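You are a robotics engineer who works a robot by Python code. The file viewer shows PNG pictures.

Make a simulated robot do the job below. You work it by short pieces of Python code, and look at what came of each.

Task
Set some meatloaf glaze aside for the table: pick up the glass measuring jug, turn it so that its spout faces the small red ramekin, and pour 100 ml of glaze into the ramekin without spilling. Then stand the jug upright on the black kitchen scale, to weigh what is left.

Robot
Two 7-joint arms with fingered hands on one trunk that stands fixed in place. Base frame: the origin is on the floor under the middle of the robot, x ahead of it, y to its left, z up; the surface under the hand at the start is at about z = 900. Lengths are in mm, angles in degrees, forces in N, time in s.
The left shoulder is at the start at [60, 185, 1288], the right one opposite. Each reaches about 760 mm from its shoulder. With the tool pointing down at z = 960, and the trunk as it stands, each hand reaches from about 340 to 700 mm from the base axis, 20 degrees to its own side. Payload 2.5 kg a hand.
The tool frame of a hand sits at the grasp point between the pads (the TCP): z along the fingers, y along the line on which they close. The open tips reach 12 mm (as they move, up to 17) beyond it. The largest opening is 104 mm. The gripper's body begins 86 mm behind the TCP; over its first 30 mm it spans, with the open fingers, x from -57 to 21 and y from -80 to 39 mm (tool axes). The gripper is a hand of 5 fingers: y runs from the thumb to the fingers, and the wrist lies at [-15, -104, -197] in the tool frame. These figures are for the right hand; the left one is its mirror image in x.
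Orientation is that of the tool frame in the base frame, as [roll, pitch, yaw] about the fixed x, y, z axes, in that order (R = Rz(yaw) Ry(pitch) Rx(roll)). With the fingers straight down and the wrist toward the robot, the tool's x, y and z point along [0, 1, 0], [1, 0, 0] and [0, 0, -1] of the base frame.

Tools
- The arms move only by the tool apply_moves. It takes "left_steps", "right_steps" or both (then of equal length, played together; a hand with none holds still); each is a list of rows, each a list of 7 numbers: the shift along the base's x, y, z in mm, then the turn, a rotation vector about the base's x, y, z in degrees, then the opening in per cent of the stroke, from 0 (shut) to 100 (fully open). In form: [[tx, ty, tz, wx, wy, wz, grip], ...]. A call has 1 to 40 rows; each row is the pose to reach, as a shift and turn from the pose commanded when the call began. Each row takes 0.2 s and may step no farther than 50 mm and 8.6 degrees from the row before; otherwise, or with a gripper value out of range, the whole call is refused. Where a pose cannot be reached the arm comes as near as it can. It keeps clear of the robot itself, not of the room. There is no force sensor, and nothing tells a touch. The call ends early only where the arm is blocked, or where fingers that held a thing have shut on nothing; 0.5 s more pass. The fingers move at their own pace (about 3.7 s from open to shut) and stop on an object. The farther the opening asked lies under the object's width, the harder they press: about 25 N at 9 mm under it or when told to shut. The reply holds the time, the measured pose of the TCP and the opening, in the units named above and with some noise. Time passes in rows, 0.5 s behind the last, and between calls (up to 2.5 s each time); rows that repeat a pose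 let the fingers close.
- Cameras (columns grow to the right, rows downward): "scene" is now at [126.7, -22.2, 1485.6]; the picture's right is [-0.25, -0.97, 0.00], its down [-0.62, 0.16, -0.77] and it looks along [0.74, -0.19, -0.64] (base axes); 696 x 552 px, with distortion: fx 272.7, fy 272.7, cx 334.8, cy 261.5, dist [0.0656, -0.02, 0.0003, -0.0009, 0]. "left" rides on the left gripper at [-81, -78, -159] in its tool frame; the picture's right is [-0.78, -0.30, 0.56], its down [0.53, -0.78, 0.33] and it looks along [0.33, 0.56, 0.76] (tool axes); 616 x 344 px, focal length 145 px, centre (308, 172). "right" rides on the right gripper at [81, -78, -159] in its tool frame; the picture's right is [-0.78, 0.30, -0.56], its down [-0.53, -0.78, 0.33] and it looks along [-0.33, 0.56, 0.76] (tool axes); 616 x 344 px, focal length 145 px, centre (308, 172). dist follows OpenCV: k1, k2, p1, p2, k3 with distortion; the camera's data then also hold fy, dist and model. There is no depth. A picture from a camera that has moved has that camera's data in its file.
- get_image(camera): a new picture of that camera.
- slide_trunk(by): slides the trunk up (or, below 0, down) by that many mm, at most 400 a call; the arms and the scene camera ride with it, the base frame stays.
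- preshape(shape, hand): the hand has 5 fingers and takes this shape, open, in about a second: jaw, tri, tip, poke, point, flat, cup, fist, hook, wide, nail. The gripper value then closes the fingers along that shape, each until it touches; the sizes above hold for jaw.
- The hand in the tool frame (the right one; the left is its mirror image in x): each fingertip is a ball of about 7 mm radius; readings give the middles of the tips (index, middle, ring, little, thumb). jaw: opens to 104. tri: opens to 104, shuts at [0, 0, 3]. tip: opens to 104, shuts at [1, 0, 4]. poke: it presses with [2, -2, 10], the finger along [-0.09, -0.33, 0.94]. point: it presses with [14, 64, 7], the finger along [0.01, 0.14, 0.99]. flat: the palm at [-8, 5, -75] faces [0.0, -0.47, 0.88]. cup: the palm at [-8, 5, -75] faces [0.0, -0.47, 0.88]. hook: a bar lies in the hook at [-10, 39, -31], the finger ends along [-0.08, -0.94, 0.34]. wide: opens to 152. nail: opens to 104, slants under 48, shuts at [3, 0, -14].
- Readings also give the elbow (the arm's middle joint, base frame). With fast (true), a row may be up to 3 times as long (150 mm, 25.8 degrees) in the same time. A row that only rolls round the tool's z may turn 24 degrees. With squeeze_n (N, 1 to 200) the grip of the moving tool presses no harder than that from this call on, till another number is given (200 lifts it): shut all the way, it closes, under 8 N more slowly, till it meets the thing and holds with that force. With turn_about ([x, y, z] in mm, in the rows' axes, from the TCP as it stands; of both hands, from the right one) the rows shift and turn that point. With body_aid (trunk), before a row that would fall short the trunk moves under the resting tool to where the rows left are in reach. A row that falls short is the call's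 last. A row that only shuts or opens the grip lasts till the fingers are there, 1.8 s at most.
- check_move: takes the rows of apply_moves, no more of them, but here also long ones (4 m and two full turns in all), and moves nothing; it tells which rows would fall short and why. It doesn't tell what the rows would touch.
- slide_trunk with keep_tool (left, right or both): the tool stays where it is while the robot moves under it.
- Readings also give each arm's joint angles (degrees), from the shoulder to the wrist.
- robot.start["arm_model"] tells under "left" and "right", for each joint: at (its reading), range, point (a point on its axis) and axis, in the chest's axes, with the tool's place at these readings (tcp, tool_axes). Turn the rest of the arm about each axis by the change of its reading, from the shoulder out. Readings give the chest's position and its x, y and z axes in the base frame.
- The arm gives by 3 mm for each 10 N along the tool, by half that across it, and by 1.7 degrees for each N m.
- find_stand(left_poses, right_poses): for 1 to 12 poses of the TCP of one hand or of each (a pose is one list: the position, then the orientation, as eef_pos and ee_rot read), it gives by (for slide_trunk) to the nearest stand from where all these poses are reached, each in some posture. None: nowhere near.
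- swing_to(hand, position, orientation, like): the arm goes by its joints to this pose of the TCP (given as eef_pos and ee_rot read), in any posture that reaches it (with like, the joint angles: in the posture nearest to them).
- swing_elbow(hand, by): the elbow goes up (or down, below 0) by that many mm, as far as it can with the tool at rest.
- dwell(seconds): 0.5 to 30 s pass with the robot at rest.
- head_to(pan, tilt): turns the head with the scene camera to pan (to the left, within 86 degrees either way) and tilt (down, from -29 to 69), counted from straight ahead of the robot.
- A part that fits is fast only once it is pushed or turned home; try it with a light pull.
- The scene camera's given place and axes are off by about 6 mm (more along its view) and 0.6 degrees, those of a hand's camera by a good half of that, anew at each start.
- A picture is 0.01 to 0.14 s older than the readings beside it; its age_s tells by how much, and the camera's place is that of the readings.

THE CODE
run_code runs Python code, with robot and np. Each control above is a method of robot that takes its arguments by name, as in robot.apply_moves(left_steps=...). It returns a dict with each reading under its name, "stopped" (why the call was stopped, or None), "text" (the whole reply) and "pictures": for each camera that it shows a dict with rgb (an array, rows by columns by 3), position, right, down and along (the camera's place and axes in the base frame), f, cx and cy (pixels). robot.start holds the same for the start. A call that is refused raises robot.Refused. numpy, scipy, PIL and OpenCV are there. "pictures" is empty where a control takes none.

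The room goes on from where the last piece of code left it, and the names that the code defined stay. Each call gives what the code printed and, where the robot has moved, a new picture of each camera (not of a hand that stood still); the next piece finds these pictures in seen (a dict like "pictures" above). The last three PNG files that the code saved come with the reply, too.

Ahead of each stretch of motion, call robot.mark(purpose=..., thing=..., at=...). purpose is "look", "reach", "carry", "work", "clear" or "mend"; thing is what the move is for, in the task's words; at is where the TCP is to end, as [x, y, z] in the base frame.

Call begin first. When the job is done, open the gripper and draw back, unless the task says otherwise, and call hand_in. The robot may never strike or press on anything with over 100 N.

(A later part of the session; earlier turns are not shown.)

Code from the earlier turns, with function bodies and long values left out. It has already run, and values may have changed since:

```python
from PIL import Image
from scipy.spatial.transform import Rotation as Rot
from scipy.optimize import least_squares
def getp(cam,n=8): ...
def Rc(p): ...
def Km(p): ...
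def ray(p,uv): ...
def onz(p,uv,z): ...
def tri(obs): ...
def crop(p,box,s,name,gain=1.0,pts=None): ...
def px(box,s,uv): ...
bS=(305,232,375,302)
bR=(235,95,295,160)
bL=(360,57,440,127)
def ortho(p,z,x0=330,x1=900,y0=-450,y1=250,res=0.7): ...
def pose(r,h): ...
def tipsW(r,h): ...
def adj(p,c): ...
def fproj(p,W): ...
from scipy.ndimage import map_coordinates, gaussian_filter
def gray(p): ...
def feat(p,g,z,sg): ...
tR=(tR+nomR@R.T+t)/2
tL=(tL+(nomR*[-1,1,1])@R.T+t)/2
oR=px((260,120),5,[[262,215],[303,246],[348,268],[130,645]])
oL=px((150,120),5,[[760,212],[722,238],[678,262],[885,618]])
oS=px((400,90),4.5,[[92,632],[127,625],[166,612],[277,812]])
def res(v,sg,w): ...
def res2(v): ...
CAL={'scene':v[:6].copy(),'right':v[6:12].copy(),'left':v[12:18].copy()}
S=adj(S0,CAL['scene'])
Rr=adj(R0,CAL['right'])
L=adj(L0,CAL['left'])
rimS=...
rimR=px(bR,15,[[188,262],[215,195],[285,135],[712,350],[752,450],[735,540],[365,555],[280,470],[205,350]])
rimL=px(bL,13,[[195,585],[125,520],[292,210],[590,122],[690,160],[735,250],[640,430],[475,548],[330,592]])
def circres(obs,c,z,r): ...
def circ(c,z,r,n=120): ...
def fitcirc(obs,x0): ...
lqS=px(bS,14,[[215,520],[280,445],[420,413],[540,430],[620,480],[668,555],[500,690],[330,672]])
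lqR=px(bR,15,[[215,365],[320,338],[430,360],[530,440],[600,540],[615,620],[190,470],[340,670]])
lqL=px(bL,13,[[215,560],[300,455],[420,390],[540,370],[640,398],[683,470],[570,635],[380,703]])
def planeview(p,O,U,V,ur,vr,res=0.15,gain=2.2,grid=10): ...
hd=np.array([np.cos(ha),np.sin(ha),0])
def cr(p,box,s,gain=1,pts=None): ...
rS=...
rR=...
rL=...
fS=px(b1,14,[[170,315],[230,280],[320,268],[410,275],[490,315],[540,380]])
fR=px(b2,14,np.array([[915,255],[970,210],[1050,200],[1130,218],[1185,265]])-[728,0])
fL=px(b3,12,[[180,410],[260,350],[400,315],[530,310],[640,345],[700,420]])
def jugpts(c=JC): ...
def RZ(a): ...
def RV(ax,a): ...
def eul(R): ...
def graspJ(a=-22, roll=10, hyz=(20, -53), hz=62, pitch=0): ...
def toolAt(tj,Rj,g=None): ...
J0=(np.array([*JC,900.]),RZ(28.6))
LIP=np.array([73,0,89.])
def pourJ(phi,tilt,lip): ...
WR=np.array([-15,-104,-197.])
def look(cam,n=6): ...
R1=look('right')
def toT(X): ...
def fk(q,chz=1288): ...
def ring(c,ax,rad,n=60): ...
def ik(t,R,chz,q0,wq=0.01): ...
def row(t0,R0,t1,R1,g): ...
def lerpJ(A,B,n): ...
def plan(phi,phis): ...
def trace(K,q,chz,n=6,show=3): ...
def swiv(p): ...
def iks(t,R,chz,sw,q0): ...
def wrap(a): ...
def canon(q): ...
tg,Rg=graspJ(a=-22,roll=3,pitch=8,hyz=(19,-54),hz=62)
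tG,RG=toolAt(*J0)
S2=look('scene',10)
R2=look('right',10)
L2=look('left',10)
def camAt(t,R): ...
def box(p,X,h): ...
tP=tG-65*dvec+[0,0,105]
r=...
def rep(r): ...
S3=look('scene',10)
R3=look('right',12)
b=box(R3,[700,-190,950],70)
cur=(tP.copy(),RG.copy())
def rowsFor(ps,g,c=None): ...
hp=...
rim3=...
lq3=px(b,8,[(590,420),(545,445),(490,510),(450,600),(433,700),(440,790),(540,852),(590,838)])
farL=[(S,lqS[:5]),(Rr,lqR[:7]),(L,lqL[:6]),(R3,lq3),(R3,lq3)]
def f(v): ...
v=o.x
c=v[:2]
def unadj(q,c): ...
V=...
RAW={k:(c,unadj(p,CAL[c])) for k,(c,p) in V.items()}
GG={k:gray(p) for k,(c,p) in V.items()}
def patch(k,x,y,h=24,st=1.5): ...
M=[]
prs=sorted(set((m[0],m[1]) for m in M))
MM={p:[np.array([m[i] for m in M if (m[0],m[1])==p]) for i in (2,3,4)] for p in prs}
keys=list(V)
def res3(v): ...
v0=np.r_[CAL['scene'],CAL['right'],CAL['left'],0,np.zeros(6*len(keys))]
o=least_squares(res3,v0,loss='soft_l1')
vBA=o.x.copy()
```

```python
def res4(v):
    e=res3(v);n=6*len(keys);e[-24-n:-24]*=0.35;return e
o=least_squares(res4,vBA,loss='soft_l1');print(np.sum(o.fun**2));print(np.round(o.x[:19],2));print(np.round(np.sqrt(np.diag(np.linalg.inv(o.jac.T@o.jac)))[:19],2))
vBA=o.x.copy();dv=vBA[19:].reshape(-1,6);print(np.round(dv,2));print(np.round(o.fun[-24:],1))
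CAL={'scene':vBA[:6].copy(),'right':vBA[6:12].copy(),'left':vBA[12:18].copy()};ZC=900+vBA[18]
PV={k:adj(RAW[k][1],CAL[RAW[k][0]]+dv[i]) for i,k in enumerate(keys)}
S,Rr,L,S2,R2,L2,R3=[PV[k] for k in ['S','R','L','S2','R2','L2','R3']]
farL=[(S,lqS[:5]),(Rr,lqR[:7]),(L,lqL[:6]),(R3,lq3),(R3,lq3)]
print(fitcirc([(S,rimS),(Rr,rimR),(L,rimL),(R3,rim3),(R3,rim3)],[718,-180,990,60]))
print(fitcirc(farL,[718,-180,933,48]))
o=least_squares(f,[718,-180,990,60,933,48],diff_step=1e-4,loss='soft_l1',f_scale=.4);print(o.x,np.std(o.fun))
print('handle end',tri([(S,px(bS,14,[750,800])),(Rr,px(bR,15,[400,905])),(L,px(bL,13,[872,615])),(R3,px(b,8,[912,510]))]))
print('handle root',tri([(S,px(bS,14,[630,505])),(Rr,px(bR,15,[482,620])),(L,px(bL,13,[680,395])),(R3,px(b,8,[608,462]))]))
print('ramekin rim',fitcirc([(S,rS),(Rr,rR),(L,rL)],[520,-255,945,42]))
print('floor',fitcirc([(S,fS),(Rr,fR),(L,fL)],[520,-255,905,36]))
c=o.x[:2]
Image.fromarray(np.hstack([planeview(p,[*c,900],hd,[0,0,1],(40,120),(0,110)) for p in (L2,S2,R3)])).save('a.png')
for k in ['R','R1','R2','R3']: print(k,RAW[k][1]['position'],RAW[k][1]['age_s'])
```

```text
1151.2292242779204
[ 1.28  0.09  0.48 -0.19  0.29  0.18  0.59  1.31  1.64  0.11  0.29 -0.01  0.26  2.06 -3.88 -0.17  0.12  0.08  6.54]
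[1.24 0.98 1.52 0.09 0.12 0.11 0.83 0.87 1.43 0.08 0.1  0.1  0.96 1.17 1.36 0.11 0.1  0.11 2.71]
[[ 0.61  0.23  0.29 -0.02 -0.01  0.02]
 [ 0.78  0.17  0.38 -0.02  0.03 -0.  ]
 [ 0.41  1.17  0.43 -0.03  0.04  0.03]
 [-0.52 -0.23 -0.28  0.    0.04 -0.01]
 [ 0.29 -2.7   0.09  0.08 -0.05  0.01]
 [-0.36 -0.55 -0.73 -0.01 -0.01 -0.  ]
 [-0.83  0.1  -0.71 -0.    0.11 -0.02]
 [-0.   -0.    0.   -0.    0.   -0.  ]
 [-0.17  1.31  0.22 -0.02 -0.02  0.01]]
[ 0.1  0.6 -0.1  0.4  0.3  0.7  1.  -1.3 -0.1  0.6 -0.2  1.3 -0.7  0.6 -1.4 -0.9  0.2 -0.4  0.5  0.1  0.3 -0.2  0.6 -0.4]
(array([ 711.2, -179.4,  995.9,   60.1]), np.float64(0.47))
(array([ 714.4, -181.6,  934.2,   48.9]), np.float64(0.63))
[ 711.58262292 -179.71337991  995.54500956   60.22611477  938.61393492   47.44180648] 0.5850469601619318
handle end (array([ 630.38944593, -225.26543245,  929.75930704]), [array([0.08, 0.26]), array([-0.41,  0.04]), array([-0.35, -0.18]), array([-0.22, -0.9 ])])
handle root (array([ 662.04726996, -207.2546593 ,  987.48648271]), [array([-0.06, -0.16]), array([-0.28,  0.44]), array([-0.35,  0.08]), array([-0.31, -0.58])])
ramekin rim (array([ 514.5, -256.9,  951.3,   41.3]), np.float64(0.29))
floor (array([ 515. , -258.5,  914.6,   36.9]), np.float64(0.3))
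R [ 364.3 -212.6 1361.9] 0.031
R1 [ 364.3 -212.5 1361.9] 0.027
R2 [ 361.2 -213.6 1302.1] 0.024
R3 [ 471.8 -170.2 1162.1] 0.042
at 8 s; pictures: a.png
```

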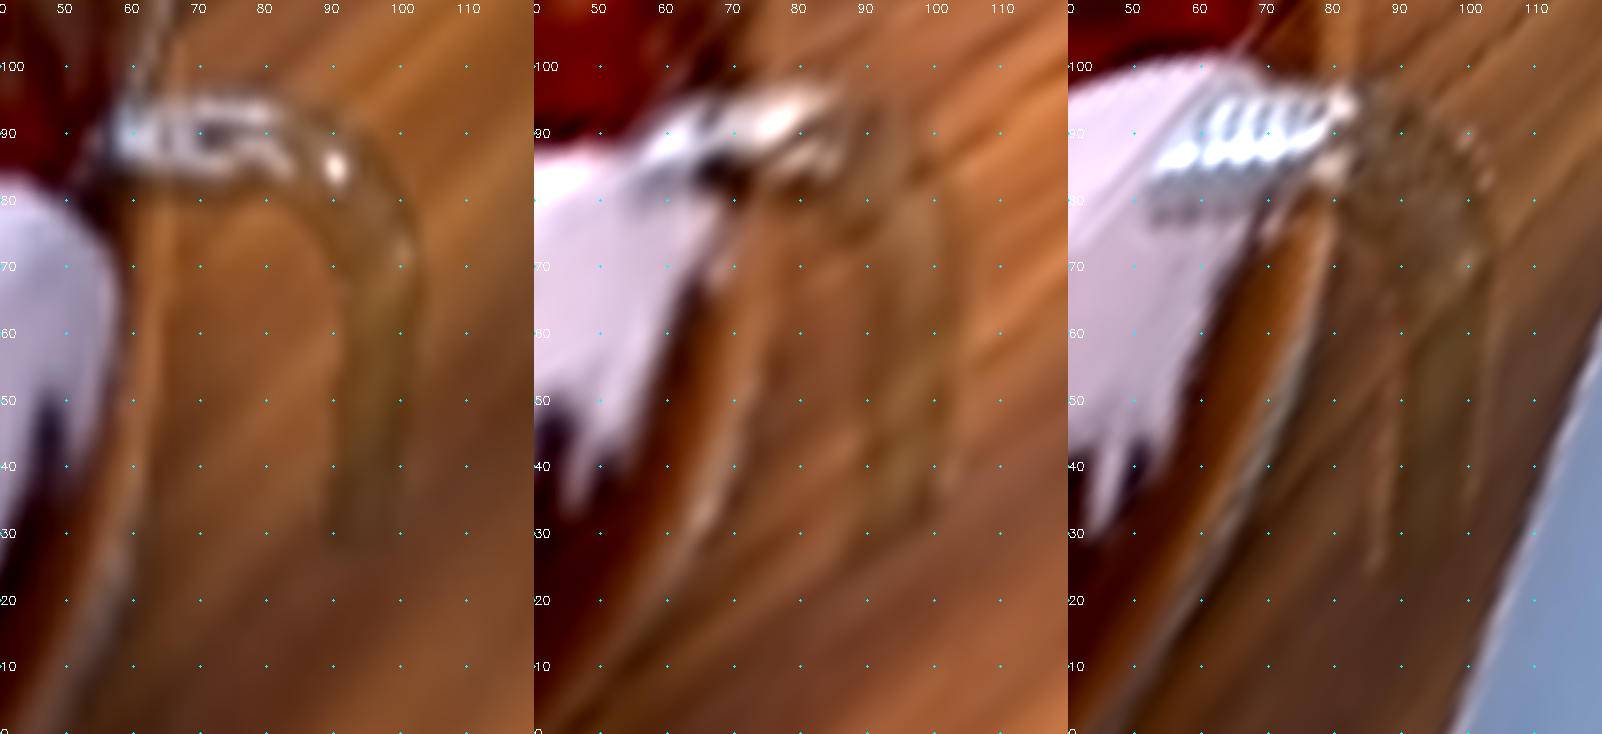

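```python
TP={'R':([442.1,-293.3,1204.3],[-179.9,0,90]),'R1':([442.1,-293.2,1204.3],[-179.9,0,90]),'R2':([442.5,-292.8,1145.7],[-179.9,0,90]),'R3':([626.9,-233.4,1058.7],[178.2,-81.5,8.2]),'L':([441.6,77.9,1194.4],[-179.9,0,90]),'L2':([441.8,77.7,1133.1],[-179.9,0,90])}
for k,(t,e) in TP.items():
    R=Rot.from_euler('xyz',e,degrees=True).as_matrix();p=RAW[k][1]
    print(k,np.round((p['position']-t)@R,1),np.round(p['along']@R,4),np.round(p['right']@R,4))
for k in ['S','S2','S3']: print(k,RAW[k][1]['position'],RAW[k][1]['along'],RAW[k][1]['right'])
def res5(v,sz=6):
    C={'scene':v[:6],'right':v[6:12],'left':v[12:18]};z=900+v[18];dv=v[19:].reshape(-1,6)
    P_={k:adj(RAW[k][1],C[RAW[k][0]]+dv[i]) for i,k in enumerate(keys)}
    e=[np.einsum('nij,nj->ni',W,(onz(V[B][1],fproj(P_[B],onz(P_[A],ua,z)),900)-onz(V[B][1],ub,900))[:,:2]).ravel()*.5 for (A,B),(ua,ub,W) in MM.items()]
    sd=np.tile([.6,.6,.6,.06,.06,.06],(len(keys),1));sd[keys.index('R2'),:3]=2
    pr=np.r_[v[:6]/[4,4,6,.4,.4,.4],v[6:12]/[2.2,2.2,3.3,.22,.22,.22],v[12:18]/[2.2,2.2,3.3,.22,.22,.22],v[18]/sz,(dv/sd).ravel()]
    ft=np.r_[(fproj(P_['R'],tR[[0,1,2,4]])-oR).ravel(),(fproj(P_['L'],tL[[0,1,2,4]])-oL).ravel(),(fproj(P_['S'],tR[[0,1,2,4]])-oS).ravel()]/1.0
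    return np.r_[np.concatenate(e),pr,ft]
o=least_squares(res5,vBA,loss='soft_l1');print(np.sum(o.fun**2));print(np.round(o.x[:19],2));print(np.round(np.sqrt(np.diag(np.linalg.inv(o.jac.T@o.jac)))[:19],2))
vBA=o.x.copy();dv=vBA[19:].reshape(-1,6);print(np.round(dv,2));print(np.round(o.fun[-24:],1))
```

```text
R [  80.7  -78.1 -157.5] [-0.3332  0.5577  0.7603] [-0.7766  0.295  -0.5567]
R1 [  80.7  -78.1 -157.5] [-0.3333  0.5578  0.7601] [-0.7765  0.2949 -0.5569]
R2 [  79.2  -81.6 -156.3] [-0.3355  0.5572  0.7596] [-0.7759  0.2938 -0.5582]
R3 [  80.9  -79.7 -160.8] [-0.3356  0.5553  0.7609] [-0.7753  0.296  -0.558 ]
L [ -82.3  -78.1 -159.1] [0.3345 0.5581 0.7594] [-0.7762 -0.2938  0.5578]
L2 [ -80.7  -79.5 -159.8] [0.3327 0.5584 0.7599] [-0.7768 -0.2946  0.5566]
S [ 126.7  -22.2 1485.6] [ 0.74272968 -0.19089285 -0.64180413] [-0.24893323 -0.96852065 -0.00001001]
S2 [ 126.6  -22.2 1425.8] [ 0.74281573 -0.19076557 -0.64174238] [-0.24872195 -0.96857493  0.0000252 ]
S3 [ 126.7  -22.2 1422.6] [ 0.74278266 -0.19079542 -0.64177178] [-0.24876885 -0.96856288  0.0000252 ]
1168.842461720867
[ 0.92  1.1  -1.33 -0.18  0.3   0.16  1.22  2.6   3.77  0.14  0.3  -0.03 -0.08  2.48 -2.41 -0.17  0.13  0.05  0.74]
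[0.99 0.81 1.26 0.06 0.08 0.07 0.66 0.61 1.27 0.06 0.07 0.07 0.79 1.02 1.01 0.07 0.07 0.07 2.12]
[[ 0.5   0.05  0.09 -0.01 -0.02  0.02]
 [ 0.29 -0.19  0.14  0.01  0.01 -0.  ]
 [ 0.23  1.02  0.26 -0.01  0.02  0.02]
 [-0.46 -0.02 -0.1   0.01  0.02 -0.01]
 [ 0.3  -3.63 -0.15  0.06 -0.04  0.  ]
 [-0.24 -0.52 -0.35  0.   -0.01 -0.01]
 [-0.35  0.22  0.44 -0.01  0.04 -0.01]
 [ 0.    0.   -0.   -0.   -0.   -0.  ]
 [ 0.09  0.29 -0.54 -0.03  0.    0.01]]
[ 0.1  0.1 -0.1 -0.1  0.4  0.3  0.6 -1.1  0.2  0.4  0.1  1.1 -0.5  0.4 -0.8 -0.5  0.  -0.6  0.3 -0.1  0.2 -0.3  0.3 -0.8]
at 8 s; pictures: none, as the robot has not moved
```

```python
o=least_squares(lambda v:res5(v,1.5),vBA,loss='soft_l1');vBA=o.x.copy();dv=vBA[19:].reshape(-1,6)
CAL={'scene':vBA[:6].copy(),'right':vBA[6:12].copy(),'left':vBA[12:18].copy()};ZC=900+vBA[18];print(ZC)
PV={k:adj(RAW[k][1],CAL[RAW[k][0]]+dv[i]) for i,k in enumerate(keys)}
S,Rr,L,S2,R2,L2,R3=[PV[k] for k in ['S','R','L','S2','R2','L2','R3']]
farL=[(S,lqS[:5]),(Rr,lqR[:7]),(L,lqL[:6]),(R3,lq3),(R3,lq3)]
print(fitcirc([(S,rimS),(Rr,rimR),(L,rimL),(R3,rim3),(R3,rim3)],[718,-180,990,60]))
o=least_squares(f,[718,-180,990,60,933,48],diff_step=1e-4,loss='soft_l1',f_scale=.4);print(o.x,np.std(o.fun))
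he=tri([(S,px(bS,14,[750,800])),(Rr,px(bR,15,[400,905])),(L,px(bL,13,[872,615])),(R3,px(b,8,[912,510]))])[0]
hr=tri([(S,px(bS,14,[630,505])),(Rr,px(bR,15,[482,620])),(L,px(bL,13,[680,395])),(R3,px(b,8,[608,462]))])[0]
JC=o.x[:2].copy();JV=o.x.copy()
print(he,hr,[np.degrees(np.arctan2(*(JC-h[:2])[::-1])) for h in (he,hr)],np.linalg.norm(JC-he[:2]))
RC=fitcirc([(S,rS),(Rr,rR),(L,rL)],[520,-255,945,42])[0];print(RC)
ha=np.radians(208.7);hd=np.array([np.cos(ha),np.sin(ha),0])
Image.fromarray(np.hstack([planeview(p,[*JC,900],hd,[0,0,1],(40,120),(0,110)) for p in (L2,S2,R3)])).save('a.png')
J0=(np.array([*JC,900.]),RZ(28.7));dvec=J0[1][:,0]
tips=np.array(r['right_fingertips'])
ax7=np.array([0,.6016,.7988])
HB=np.vstack([ring(WR+ax7*s,ax7,rad,24) for s,rad in [(0,45),(35,32),(55,39),(75,39),(95,39)]]+[[[-58,-20,-110],[-58,0,-110],[-58,25,-95],[-58,20,-70],[-59,50,-55],[-40,-10,-129],[-40,30,-100],[-40,44,-78]]])
for roll,pitch,hz in [(3,8,62),(3,12,62),(1,14,62),(0,18,62)]:
    g=graspJ(a=-22,roll=roll,pitch=pitch,hyz=(19,-54),hz=hz);t,R=toolAt(*J0,g)
    W=HB@R.T+t;low=W[W[:,2]<950]
    print(roll,pitch,'minz',np.round(W[-8:-3,2],1),np.round(W[:-8,2].min()),'ramekin gap',np.linalg.norm(low[:,:2]-RC[:2],axis=1).min()-44,'idx under bar',np.round(g[1]@np.array([8,9,-29])+g[0],1))
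    print(np.round(tips@g[1].T+g[0],1).tolist())
```

```text
900.2558901536164
(array([ 715.6, -180.4,  991.3,   60.6]), np.float64(0.42))
[ 715.90455319 -180.62192431  991.07992984   60.72313898  933.82981856   47.81384071] 0.5418134138713795
[ 633.60592325 -226.4096334   925.0463901 ] [ 665.47220942 -208.21142817  983.27685824] [np.float64(29.089835794840862), np.float64(28.6812929621506)] 94.17844123636907
[ 516.8 -258.3  946.6   41.7]
3 8 minz [912.8 912.9 910.8 907.  903.9] 918.0 ramekin gap 15.065284304178753 idx under bar [-69.2  -0.5  66.2]
[[-67.8, -27.6, 64.3], [-65.9, -31.9, 46.5], [-70.2, -24.5, 28.4], [-82.7, -10.2, 10.9], [-89.2, -34.1, 108.0]]
3 12 minz [916.  916.6 914.2 908.8 905.5] 921.0 ramekin gap 13.933340549911435 idx under bar [-69.   -0.5  64.2]
[[-67.7, -27.6, 62.3], [-67.0, -31.9, 44.4], [-72.6, -24.5, 26.6], [-86.3, -10.2, 10.0], [-86.0, -34.1, 107.4]]
1 14 minz [915.7 917.2 915.6 909.5 907.3] 920.0 ramekin gap 12.160890962146937 idx under bar [-68.9  -0.2  63.2]
[[-67.5, -27.3, 62.2], [-67.4, -32.2, 44.5], [-73.6, -25.5, 26.6], [-88.0, -11.9, 10.1], [-84.1, -32.5, 108.1]]
0 18 minz [918.4 920.7 919.3 911.5 909.8] 921.0 ramekin gap 10.268625365964155 idx under bar [-68.9  -0.1  61.3]
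[[-67.4, -27.2, 60.6], [-68.5, -32.4, 43.0], [-76.0, -26.0, 25.5], [-91.6, -12.7, 9.8], [-80.8, -31.6, 107.6]]
at 8 s; pictures: a.png
```

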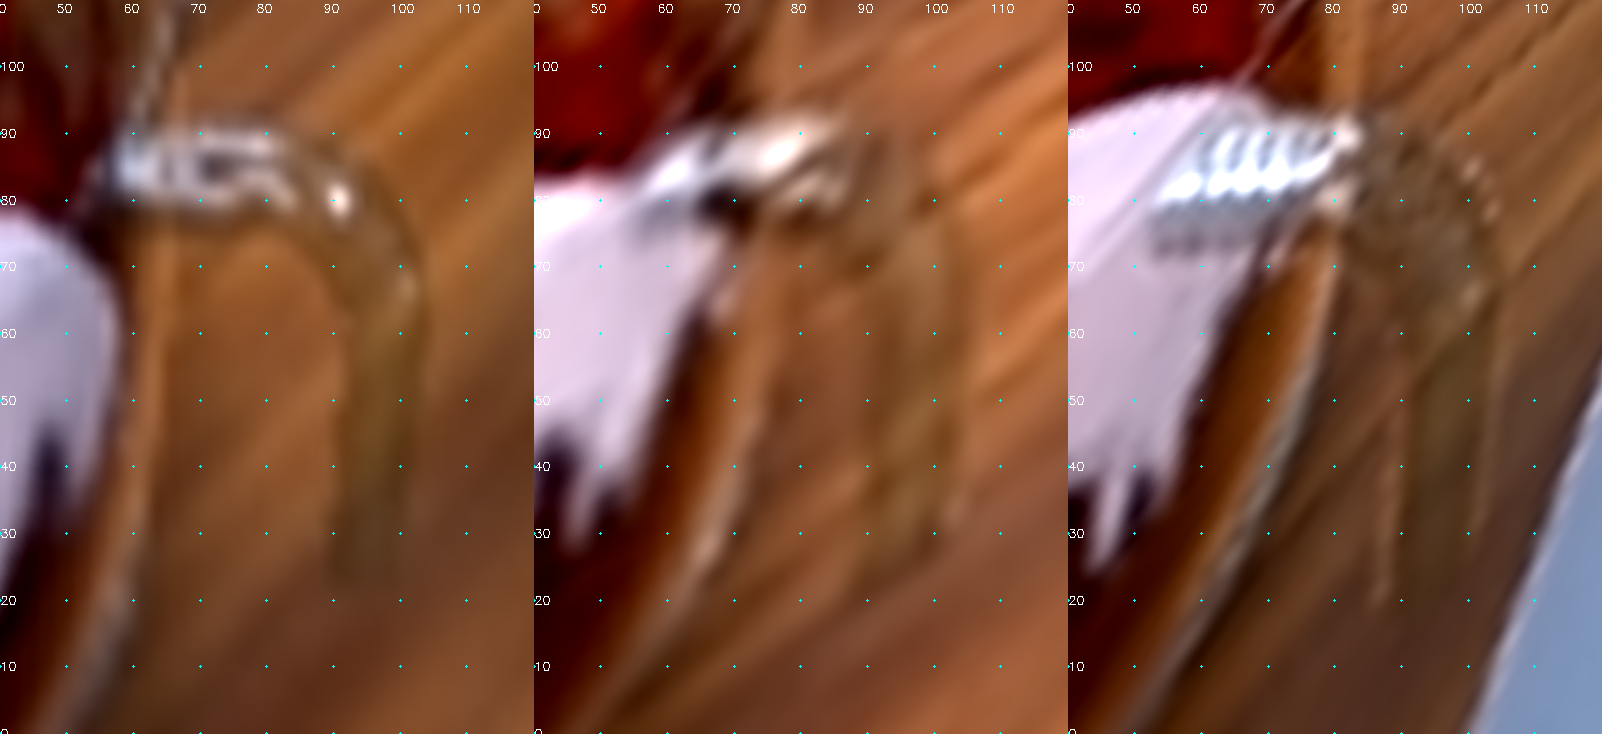

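```python
from scipy.interpolate import CubicSpline, PchipInterpolator
def smooth(keysP,n,ease=True,wrot=3.0):
    P_=np.array([k[0] for k in keysP]);rv=np.array([Rot.from_matrix(k[1]@keysP[0][1].T).as_rotvec() for k in keysP])
    Z=np.c_[P_,np.degrees(rv)*wrot];s=np.r_[0,np.cumsum(np.linalg.norm(np.diff(Z,axis=0),axis=1)+1e-6)]
    u=np.linspace(0,1,n+1)[1:]
    if ease: u=u*u*(3-2*u)
    Q=PchipInterpolator(s,Z)(u*s[-1])
    return [(q[:3],Rot.from_rotvec(np.radians(q[3:]/wrot)).as_matrix()@keysP[0][1]) for q in Q]
def go(ps,g,**kw):
    global cur,r
    r=robot.apply_moves(right_steps=rowsFor(ps,g),**kw)
    cur=(ps[-1][0].copy(),ps[-1][1].copy())
    rep(r);t,R=pose(r,'right');print('err',np.round(t-cur[0],1),np.round(np.degrees(Rot.from_matrix(R@cur[1].T).as_rotvec()),2))
    ex=[l for l in r['text'].split('\n') if not l.startswith(('left_','right_','time','trunk','chest','head'))];print(ex)
tg,Rg=graspJ(a=-22,roll=3,pitch=6,hyz=(19,-54),hz=63);tG,RG=toolAt(*J0)
ps=smooth([cur,(tG-12*dvec+[0,0,65],RG),(tG-6*dvec+[0,0,35],RG),(tG-4*dvec+[0,0,12],RG)],12)
go(ps,100)
S4=look('scene',8);R4=look('right',10);L4=look('left',10)
HJ=np.array([[-u,0,84] for u in range(58,79,4)]+[[-79-18*np.sin(a),0,66+18*np.cos(a)] for a in np.linspace(0,1.6,8)]+[[-97+3*s,0,62-37*s] for s in np.linspace(0,1,10)])
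def jm(J):
    T=lambda X:np.atleast_2d(X)@J[1].T+J[0]
    return [(T(circ([0,0],91,60.7,60)),(0,255,0)),(T(HJ),(255,255,255)),(T(circ([0,0],3,50,50)),(255,255,0)),(T(LIP),(255,0,255))]
ov=jm(J0)+[(tipsW(r,'right'),(255,0,0))]
crop(L4,box(L4,[640,-210,950],65),8,'a.png',1.4,ov);b4=box(R4,[700,-185,950],75);crop(R4,b4,7,'b.png',1.4,ov);crop(S4,box(S4,[620,-210,950],60),8,'c.png',1.4,ov)
```

```text
t 10.7 stopped None
right_eef_pos [678.4, -204.3, 968.9]
right_ee_rot [-175.5, -83.2, 2.0]
right_width 40.2
right_fingertips [[7.8, 33.5, -17.3], [-9.3, 36.7, -11.3], [-28.2, 31.4, -15.3], [-47.6, 21.1, -30.0], [48.4, 47.8, -40.9]]
right_joint angles [74.7, 16.5, -124.4, 58.5, 1.8, -74.4, -143.2]
right_elbow [309.1, -246.8, 1144.5]
chest position [0.5, -0.3, 1225.8]
err [-0.  -0.2  0. ] [ 0.    0.09 -0.04]
["right joints allow a turn about the tool's z of: [140.0, -70.0]"]
at 11 s; pictures: scene, right, a.png, b.png, c.png
```

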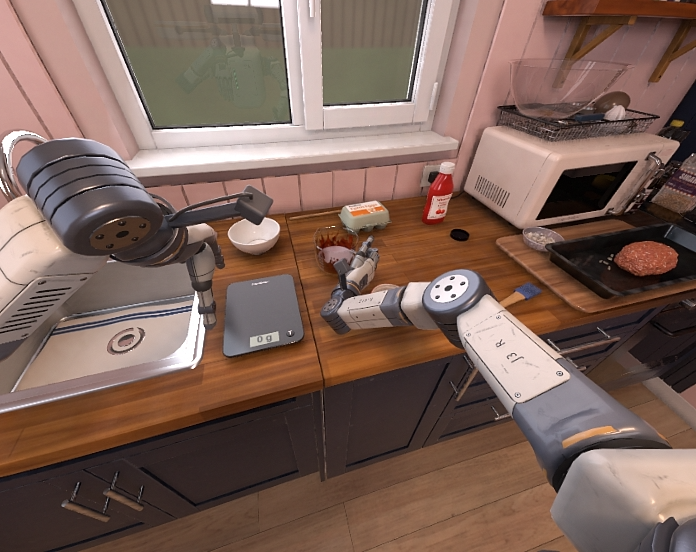

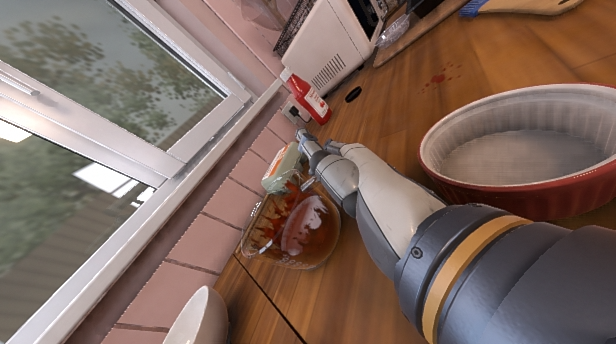

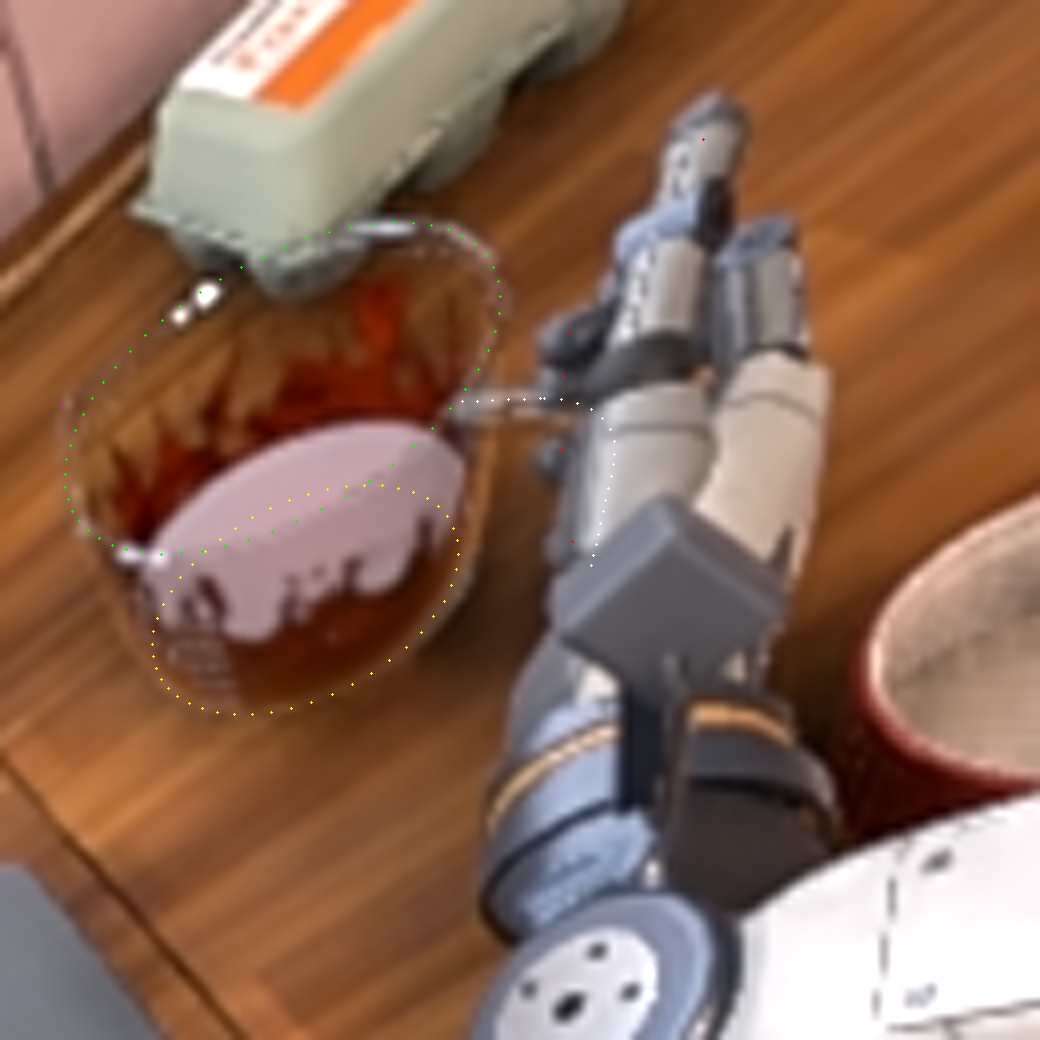

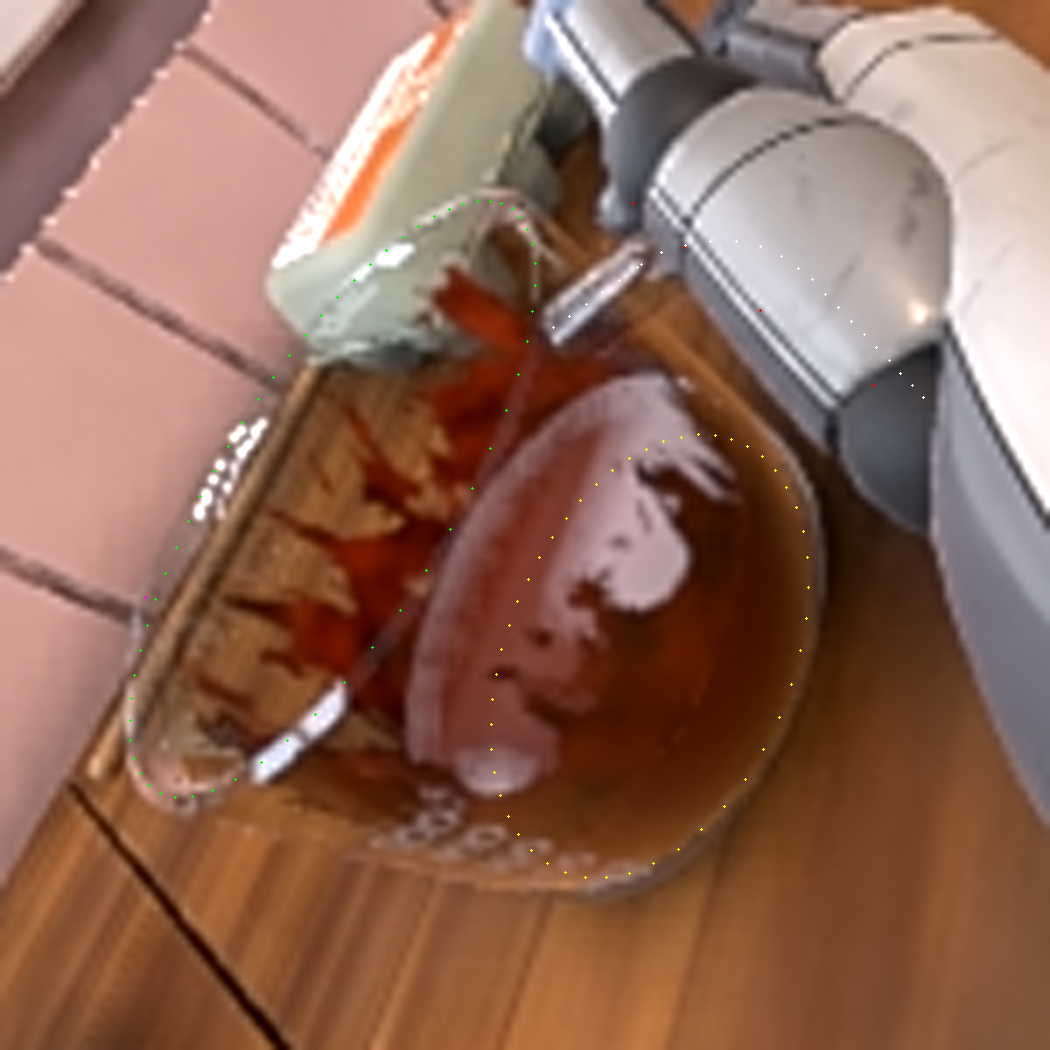

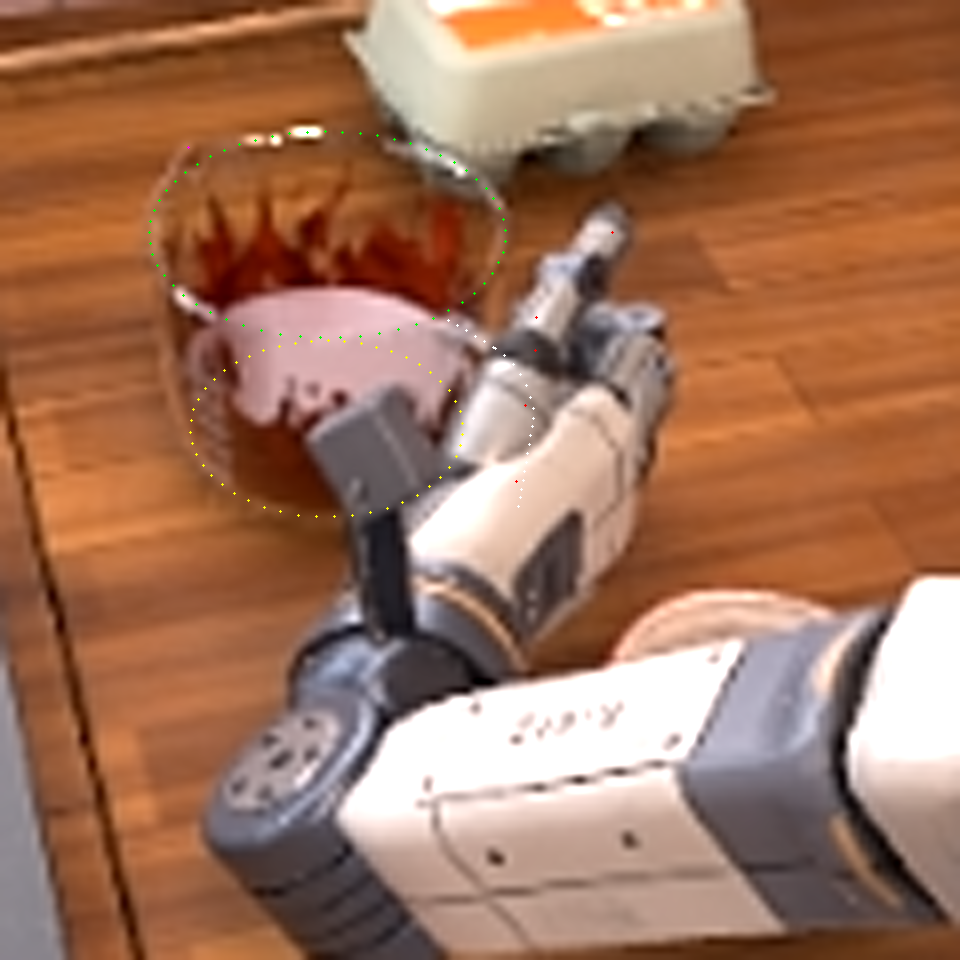

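```python
ps=smooth([cur,(tG,RG)],3)+[(tG,RG)]
go(ps,[100,100,100,50])
def tipsJ(J): return np.round((tipsW(r,'right')-J[0])@J[1],1).tolist()
print(tipsJ(J0))
def views(J,n=6):
    global Sx,Rx,Lx,bx
    Sx=look('scene',n);Rx=look('right',n);Lx=look('left',n)
    ov=jm(J)+[(tipsW(r,'right'),(255,0,0))];c=J[0]+J[1]@[-15,0,50];c2=J[0]+J[1]@[-60,0,50]
    bx=box(Rx,c,75)
    crop(Lx,box(Lx,c2,70),7,'a.png',1.4,ov);crop(Rx,bx,7,'b.png',1.4,ov);crop(Sx,box(Sx,c2,60),8,'c.png',1.4,ov)
views(J0);R5=Rx;r5=r
```

```text
t 13.0 stopped None
right_eef_pos [682.6, -201.9, 958.7]
right_ee_rot [-175.5, -83.2, 2.0]
right_width 20.3
right_fingertips [[7.0, 12.2, -32.8], [-10.4, 12.6, -27.7], [-28.1, 8.6, -33.6], [-43.8, 4.3, -44.7], [46.1, 50.3, -42.6]]
right_joint angles [72.5, 14.3, -124.3, 53.1, 1.4, -72.1, -142.4]
right_elbow [309.7, -236.3, 1133.5]
chest position [0.5, -0.3, 1225.8]
err [0.7 0.3 1.8] [ 0.    0.09 -0.04]
["right joints allow a turn about the tool's z of: [130.0, -50.0]"]
[[-73.5, -2.0, 69.4], [-70.8, -3.4, 51.5], [-76.6, 3.5, 34.7], [-86.8, 12.4, 20.4], [-92.8, -35.7, 109.0]]
at 13 s; pictures: scene, right, a.png, b.png, c.png
```

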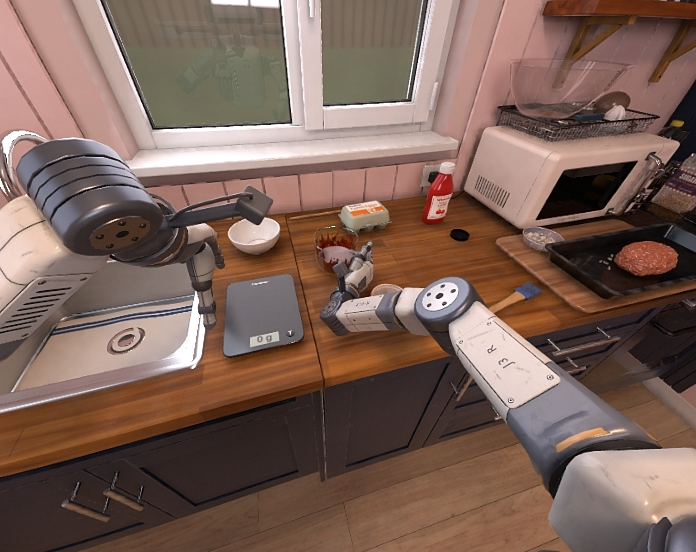

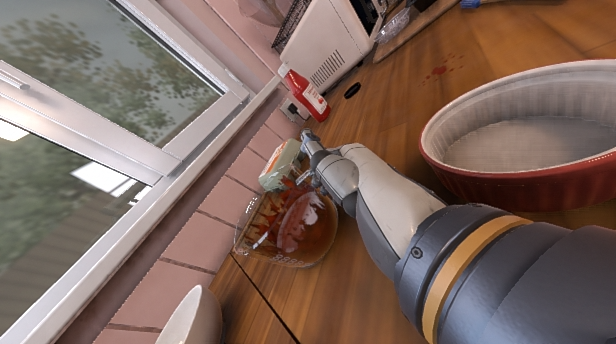

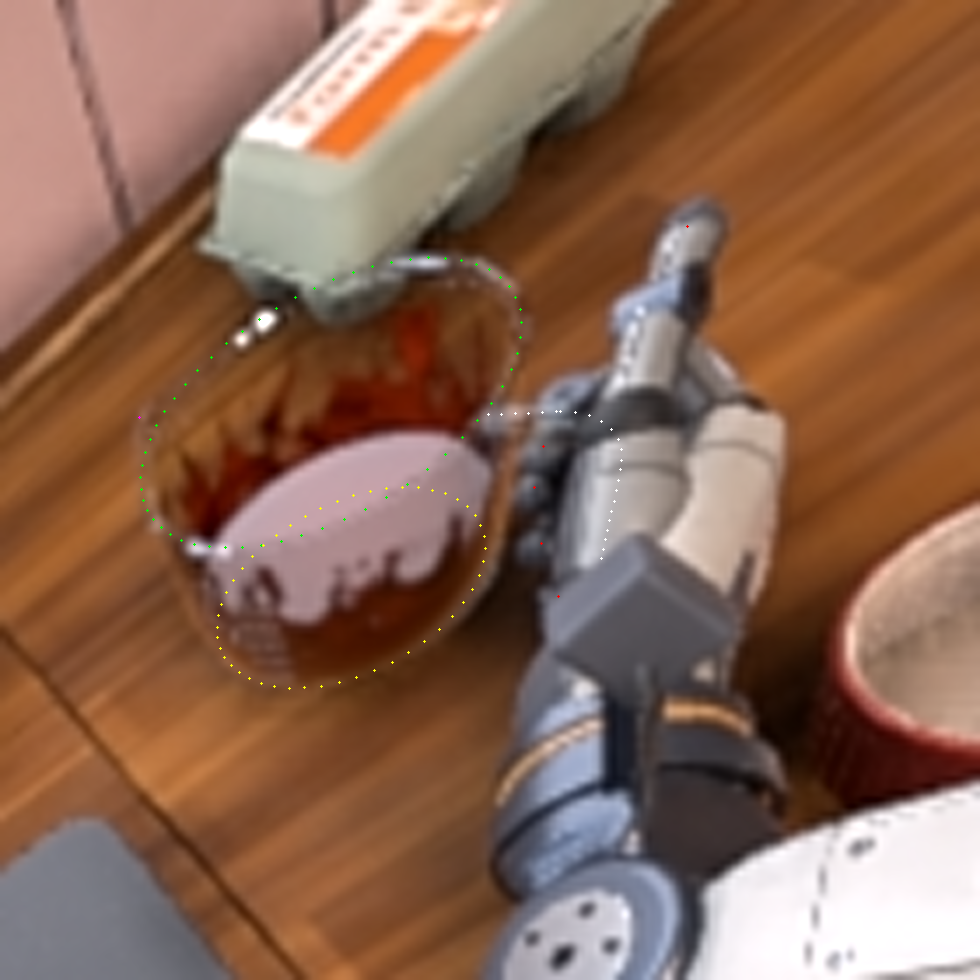

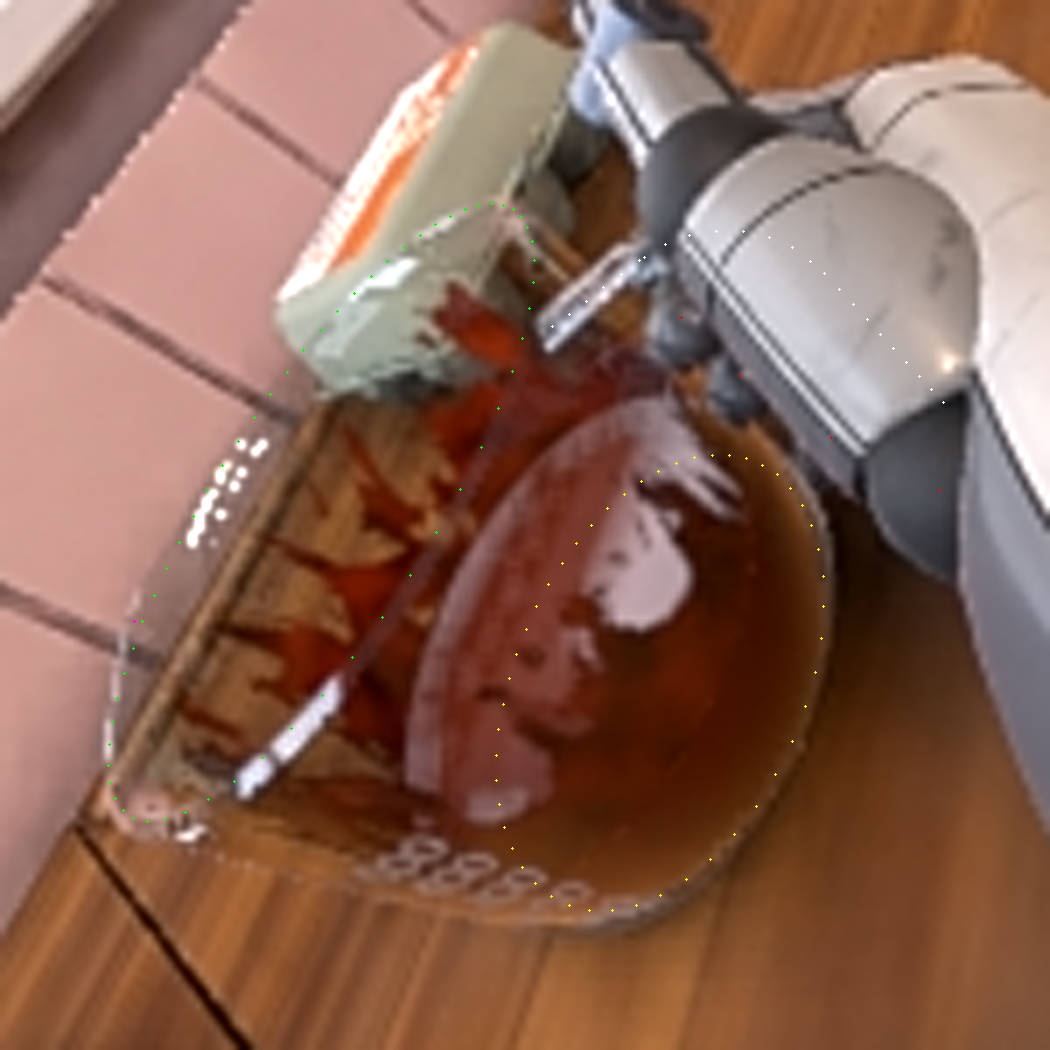

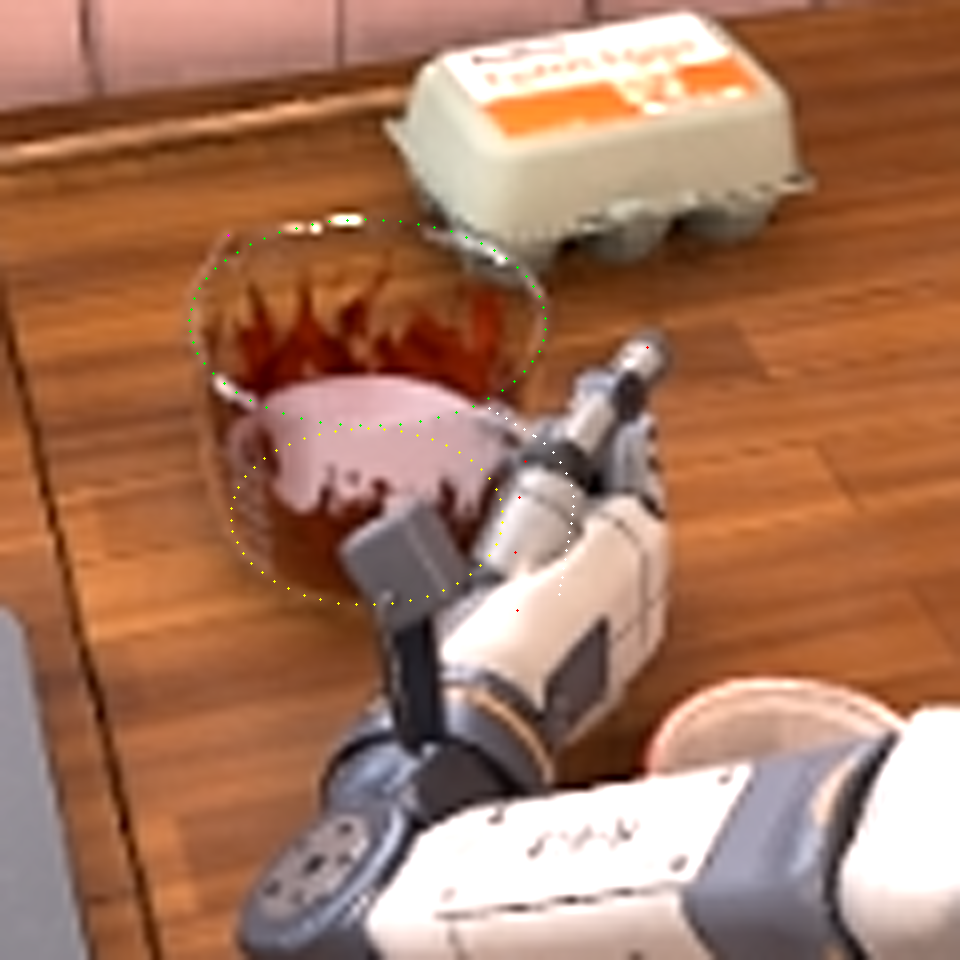

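```python
go([cur],0)
print(tipsJ(J0));views(J0)
```

```text
t 14.3 stopped None
right_eef_pos [682.6, -201.9, 958.5]
right_ee_rot [-175.5, -83.2, 2.0]
right_width 3.5
right_fingertips [[7.1, 3.1, -50.5], [-9.8, 3.0, -48.9], [-27.1, -0.6, -52.6], [-44.2, -1.6, -59.5], [41.8, 51.6, -43.7]]
right_joint angles [72.5, 14.3, -124.3, 53.1, 1.4, -72.1, -142.4]
right_elbow [309.7, -236.3, 1133.5]
chest position [0.6, -0.3, 1225.8]
err [0.7 0.3 1.6] [ 0.    0.09 -0.04]
["right joints allow a turn about the tool's z of: [130.0, -50.0]"]
[[-86.3, 13.0, 71.5], [-86.6, 13.4, 54.5], [-90.4, 19.0, 37.8], [-98.2, 23.5, 21.6], [-94.7, -36.3, 104.7]]
at 14 s; pictures: scene, right, a.png, b.png, c.png
```

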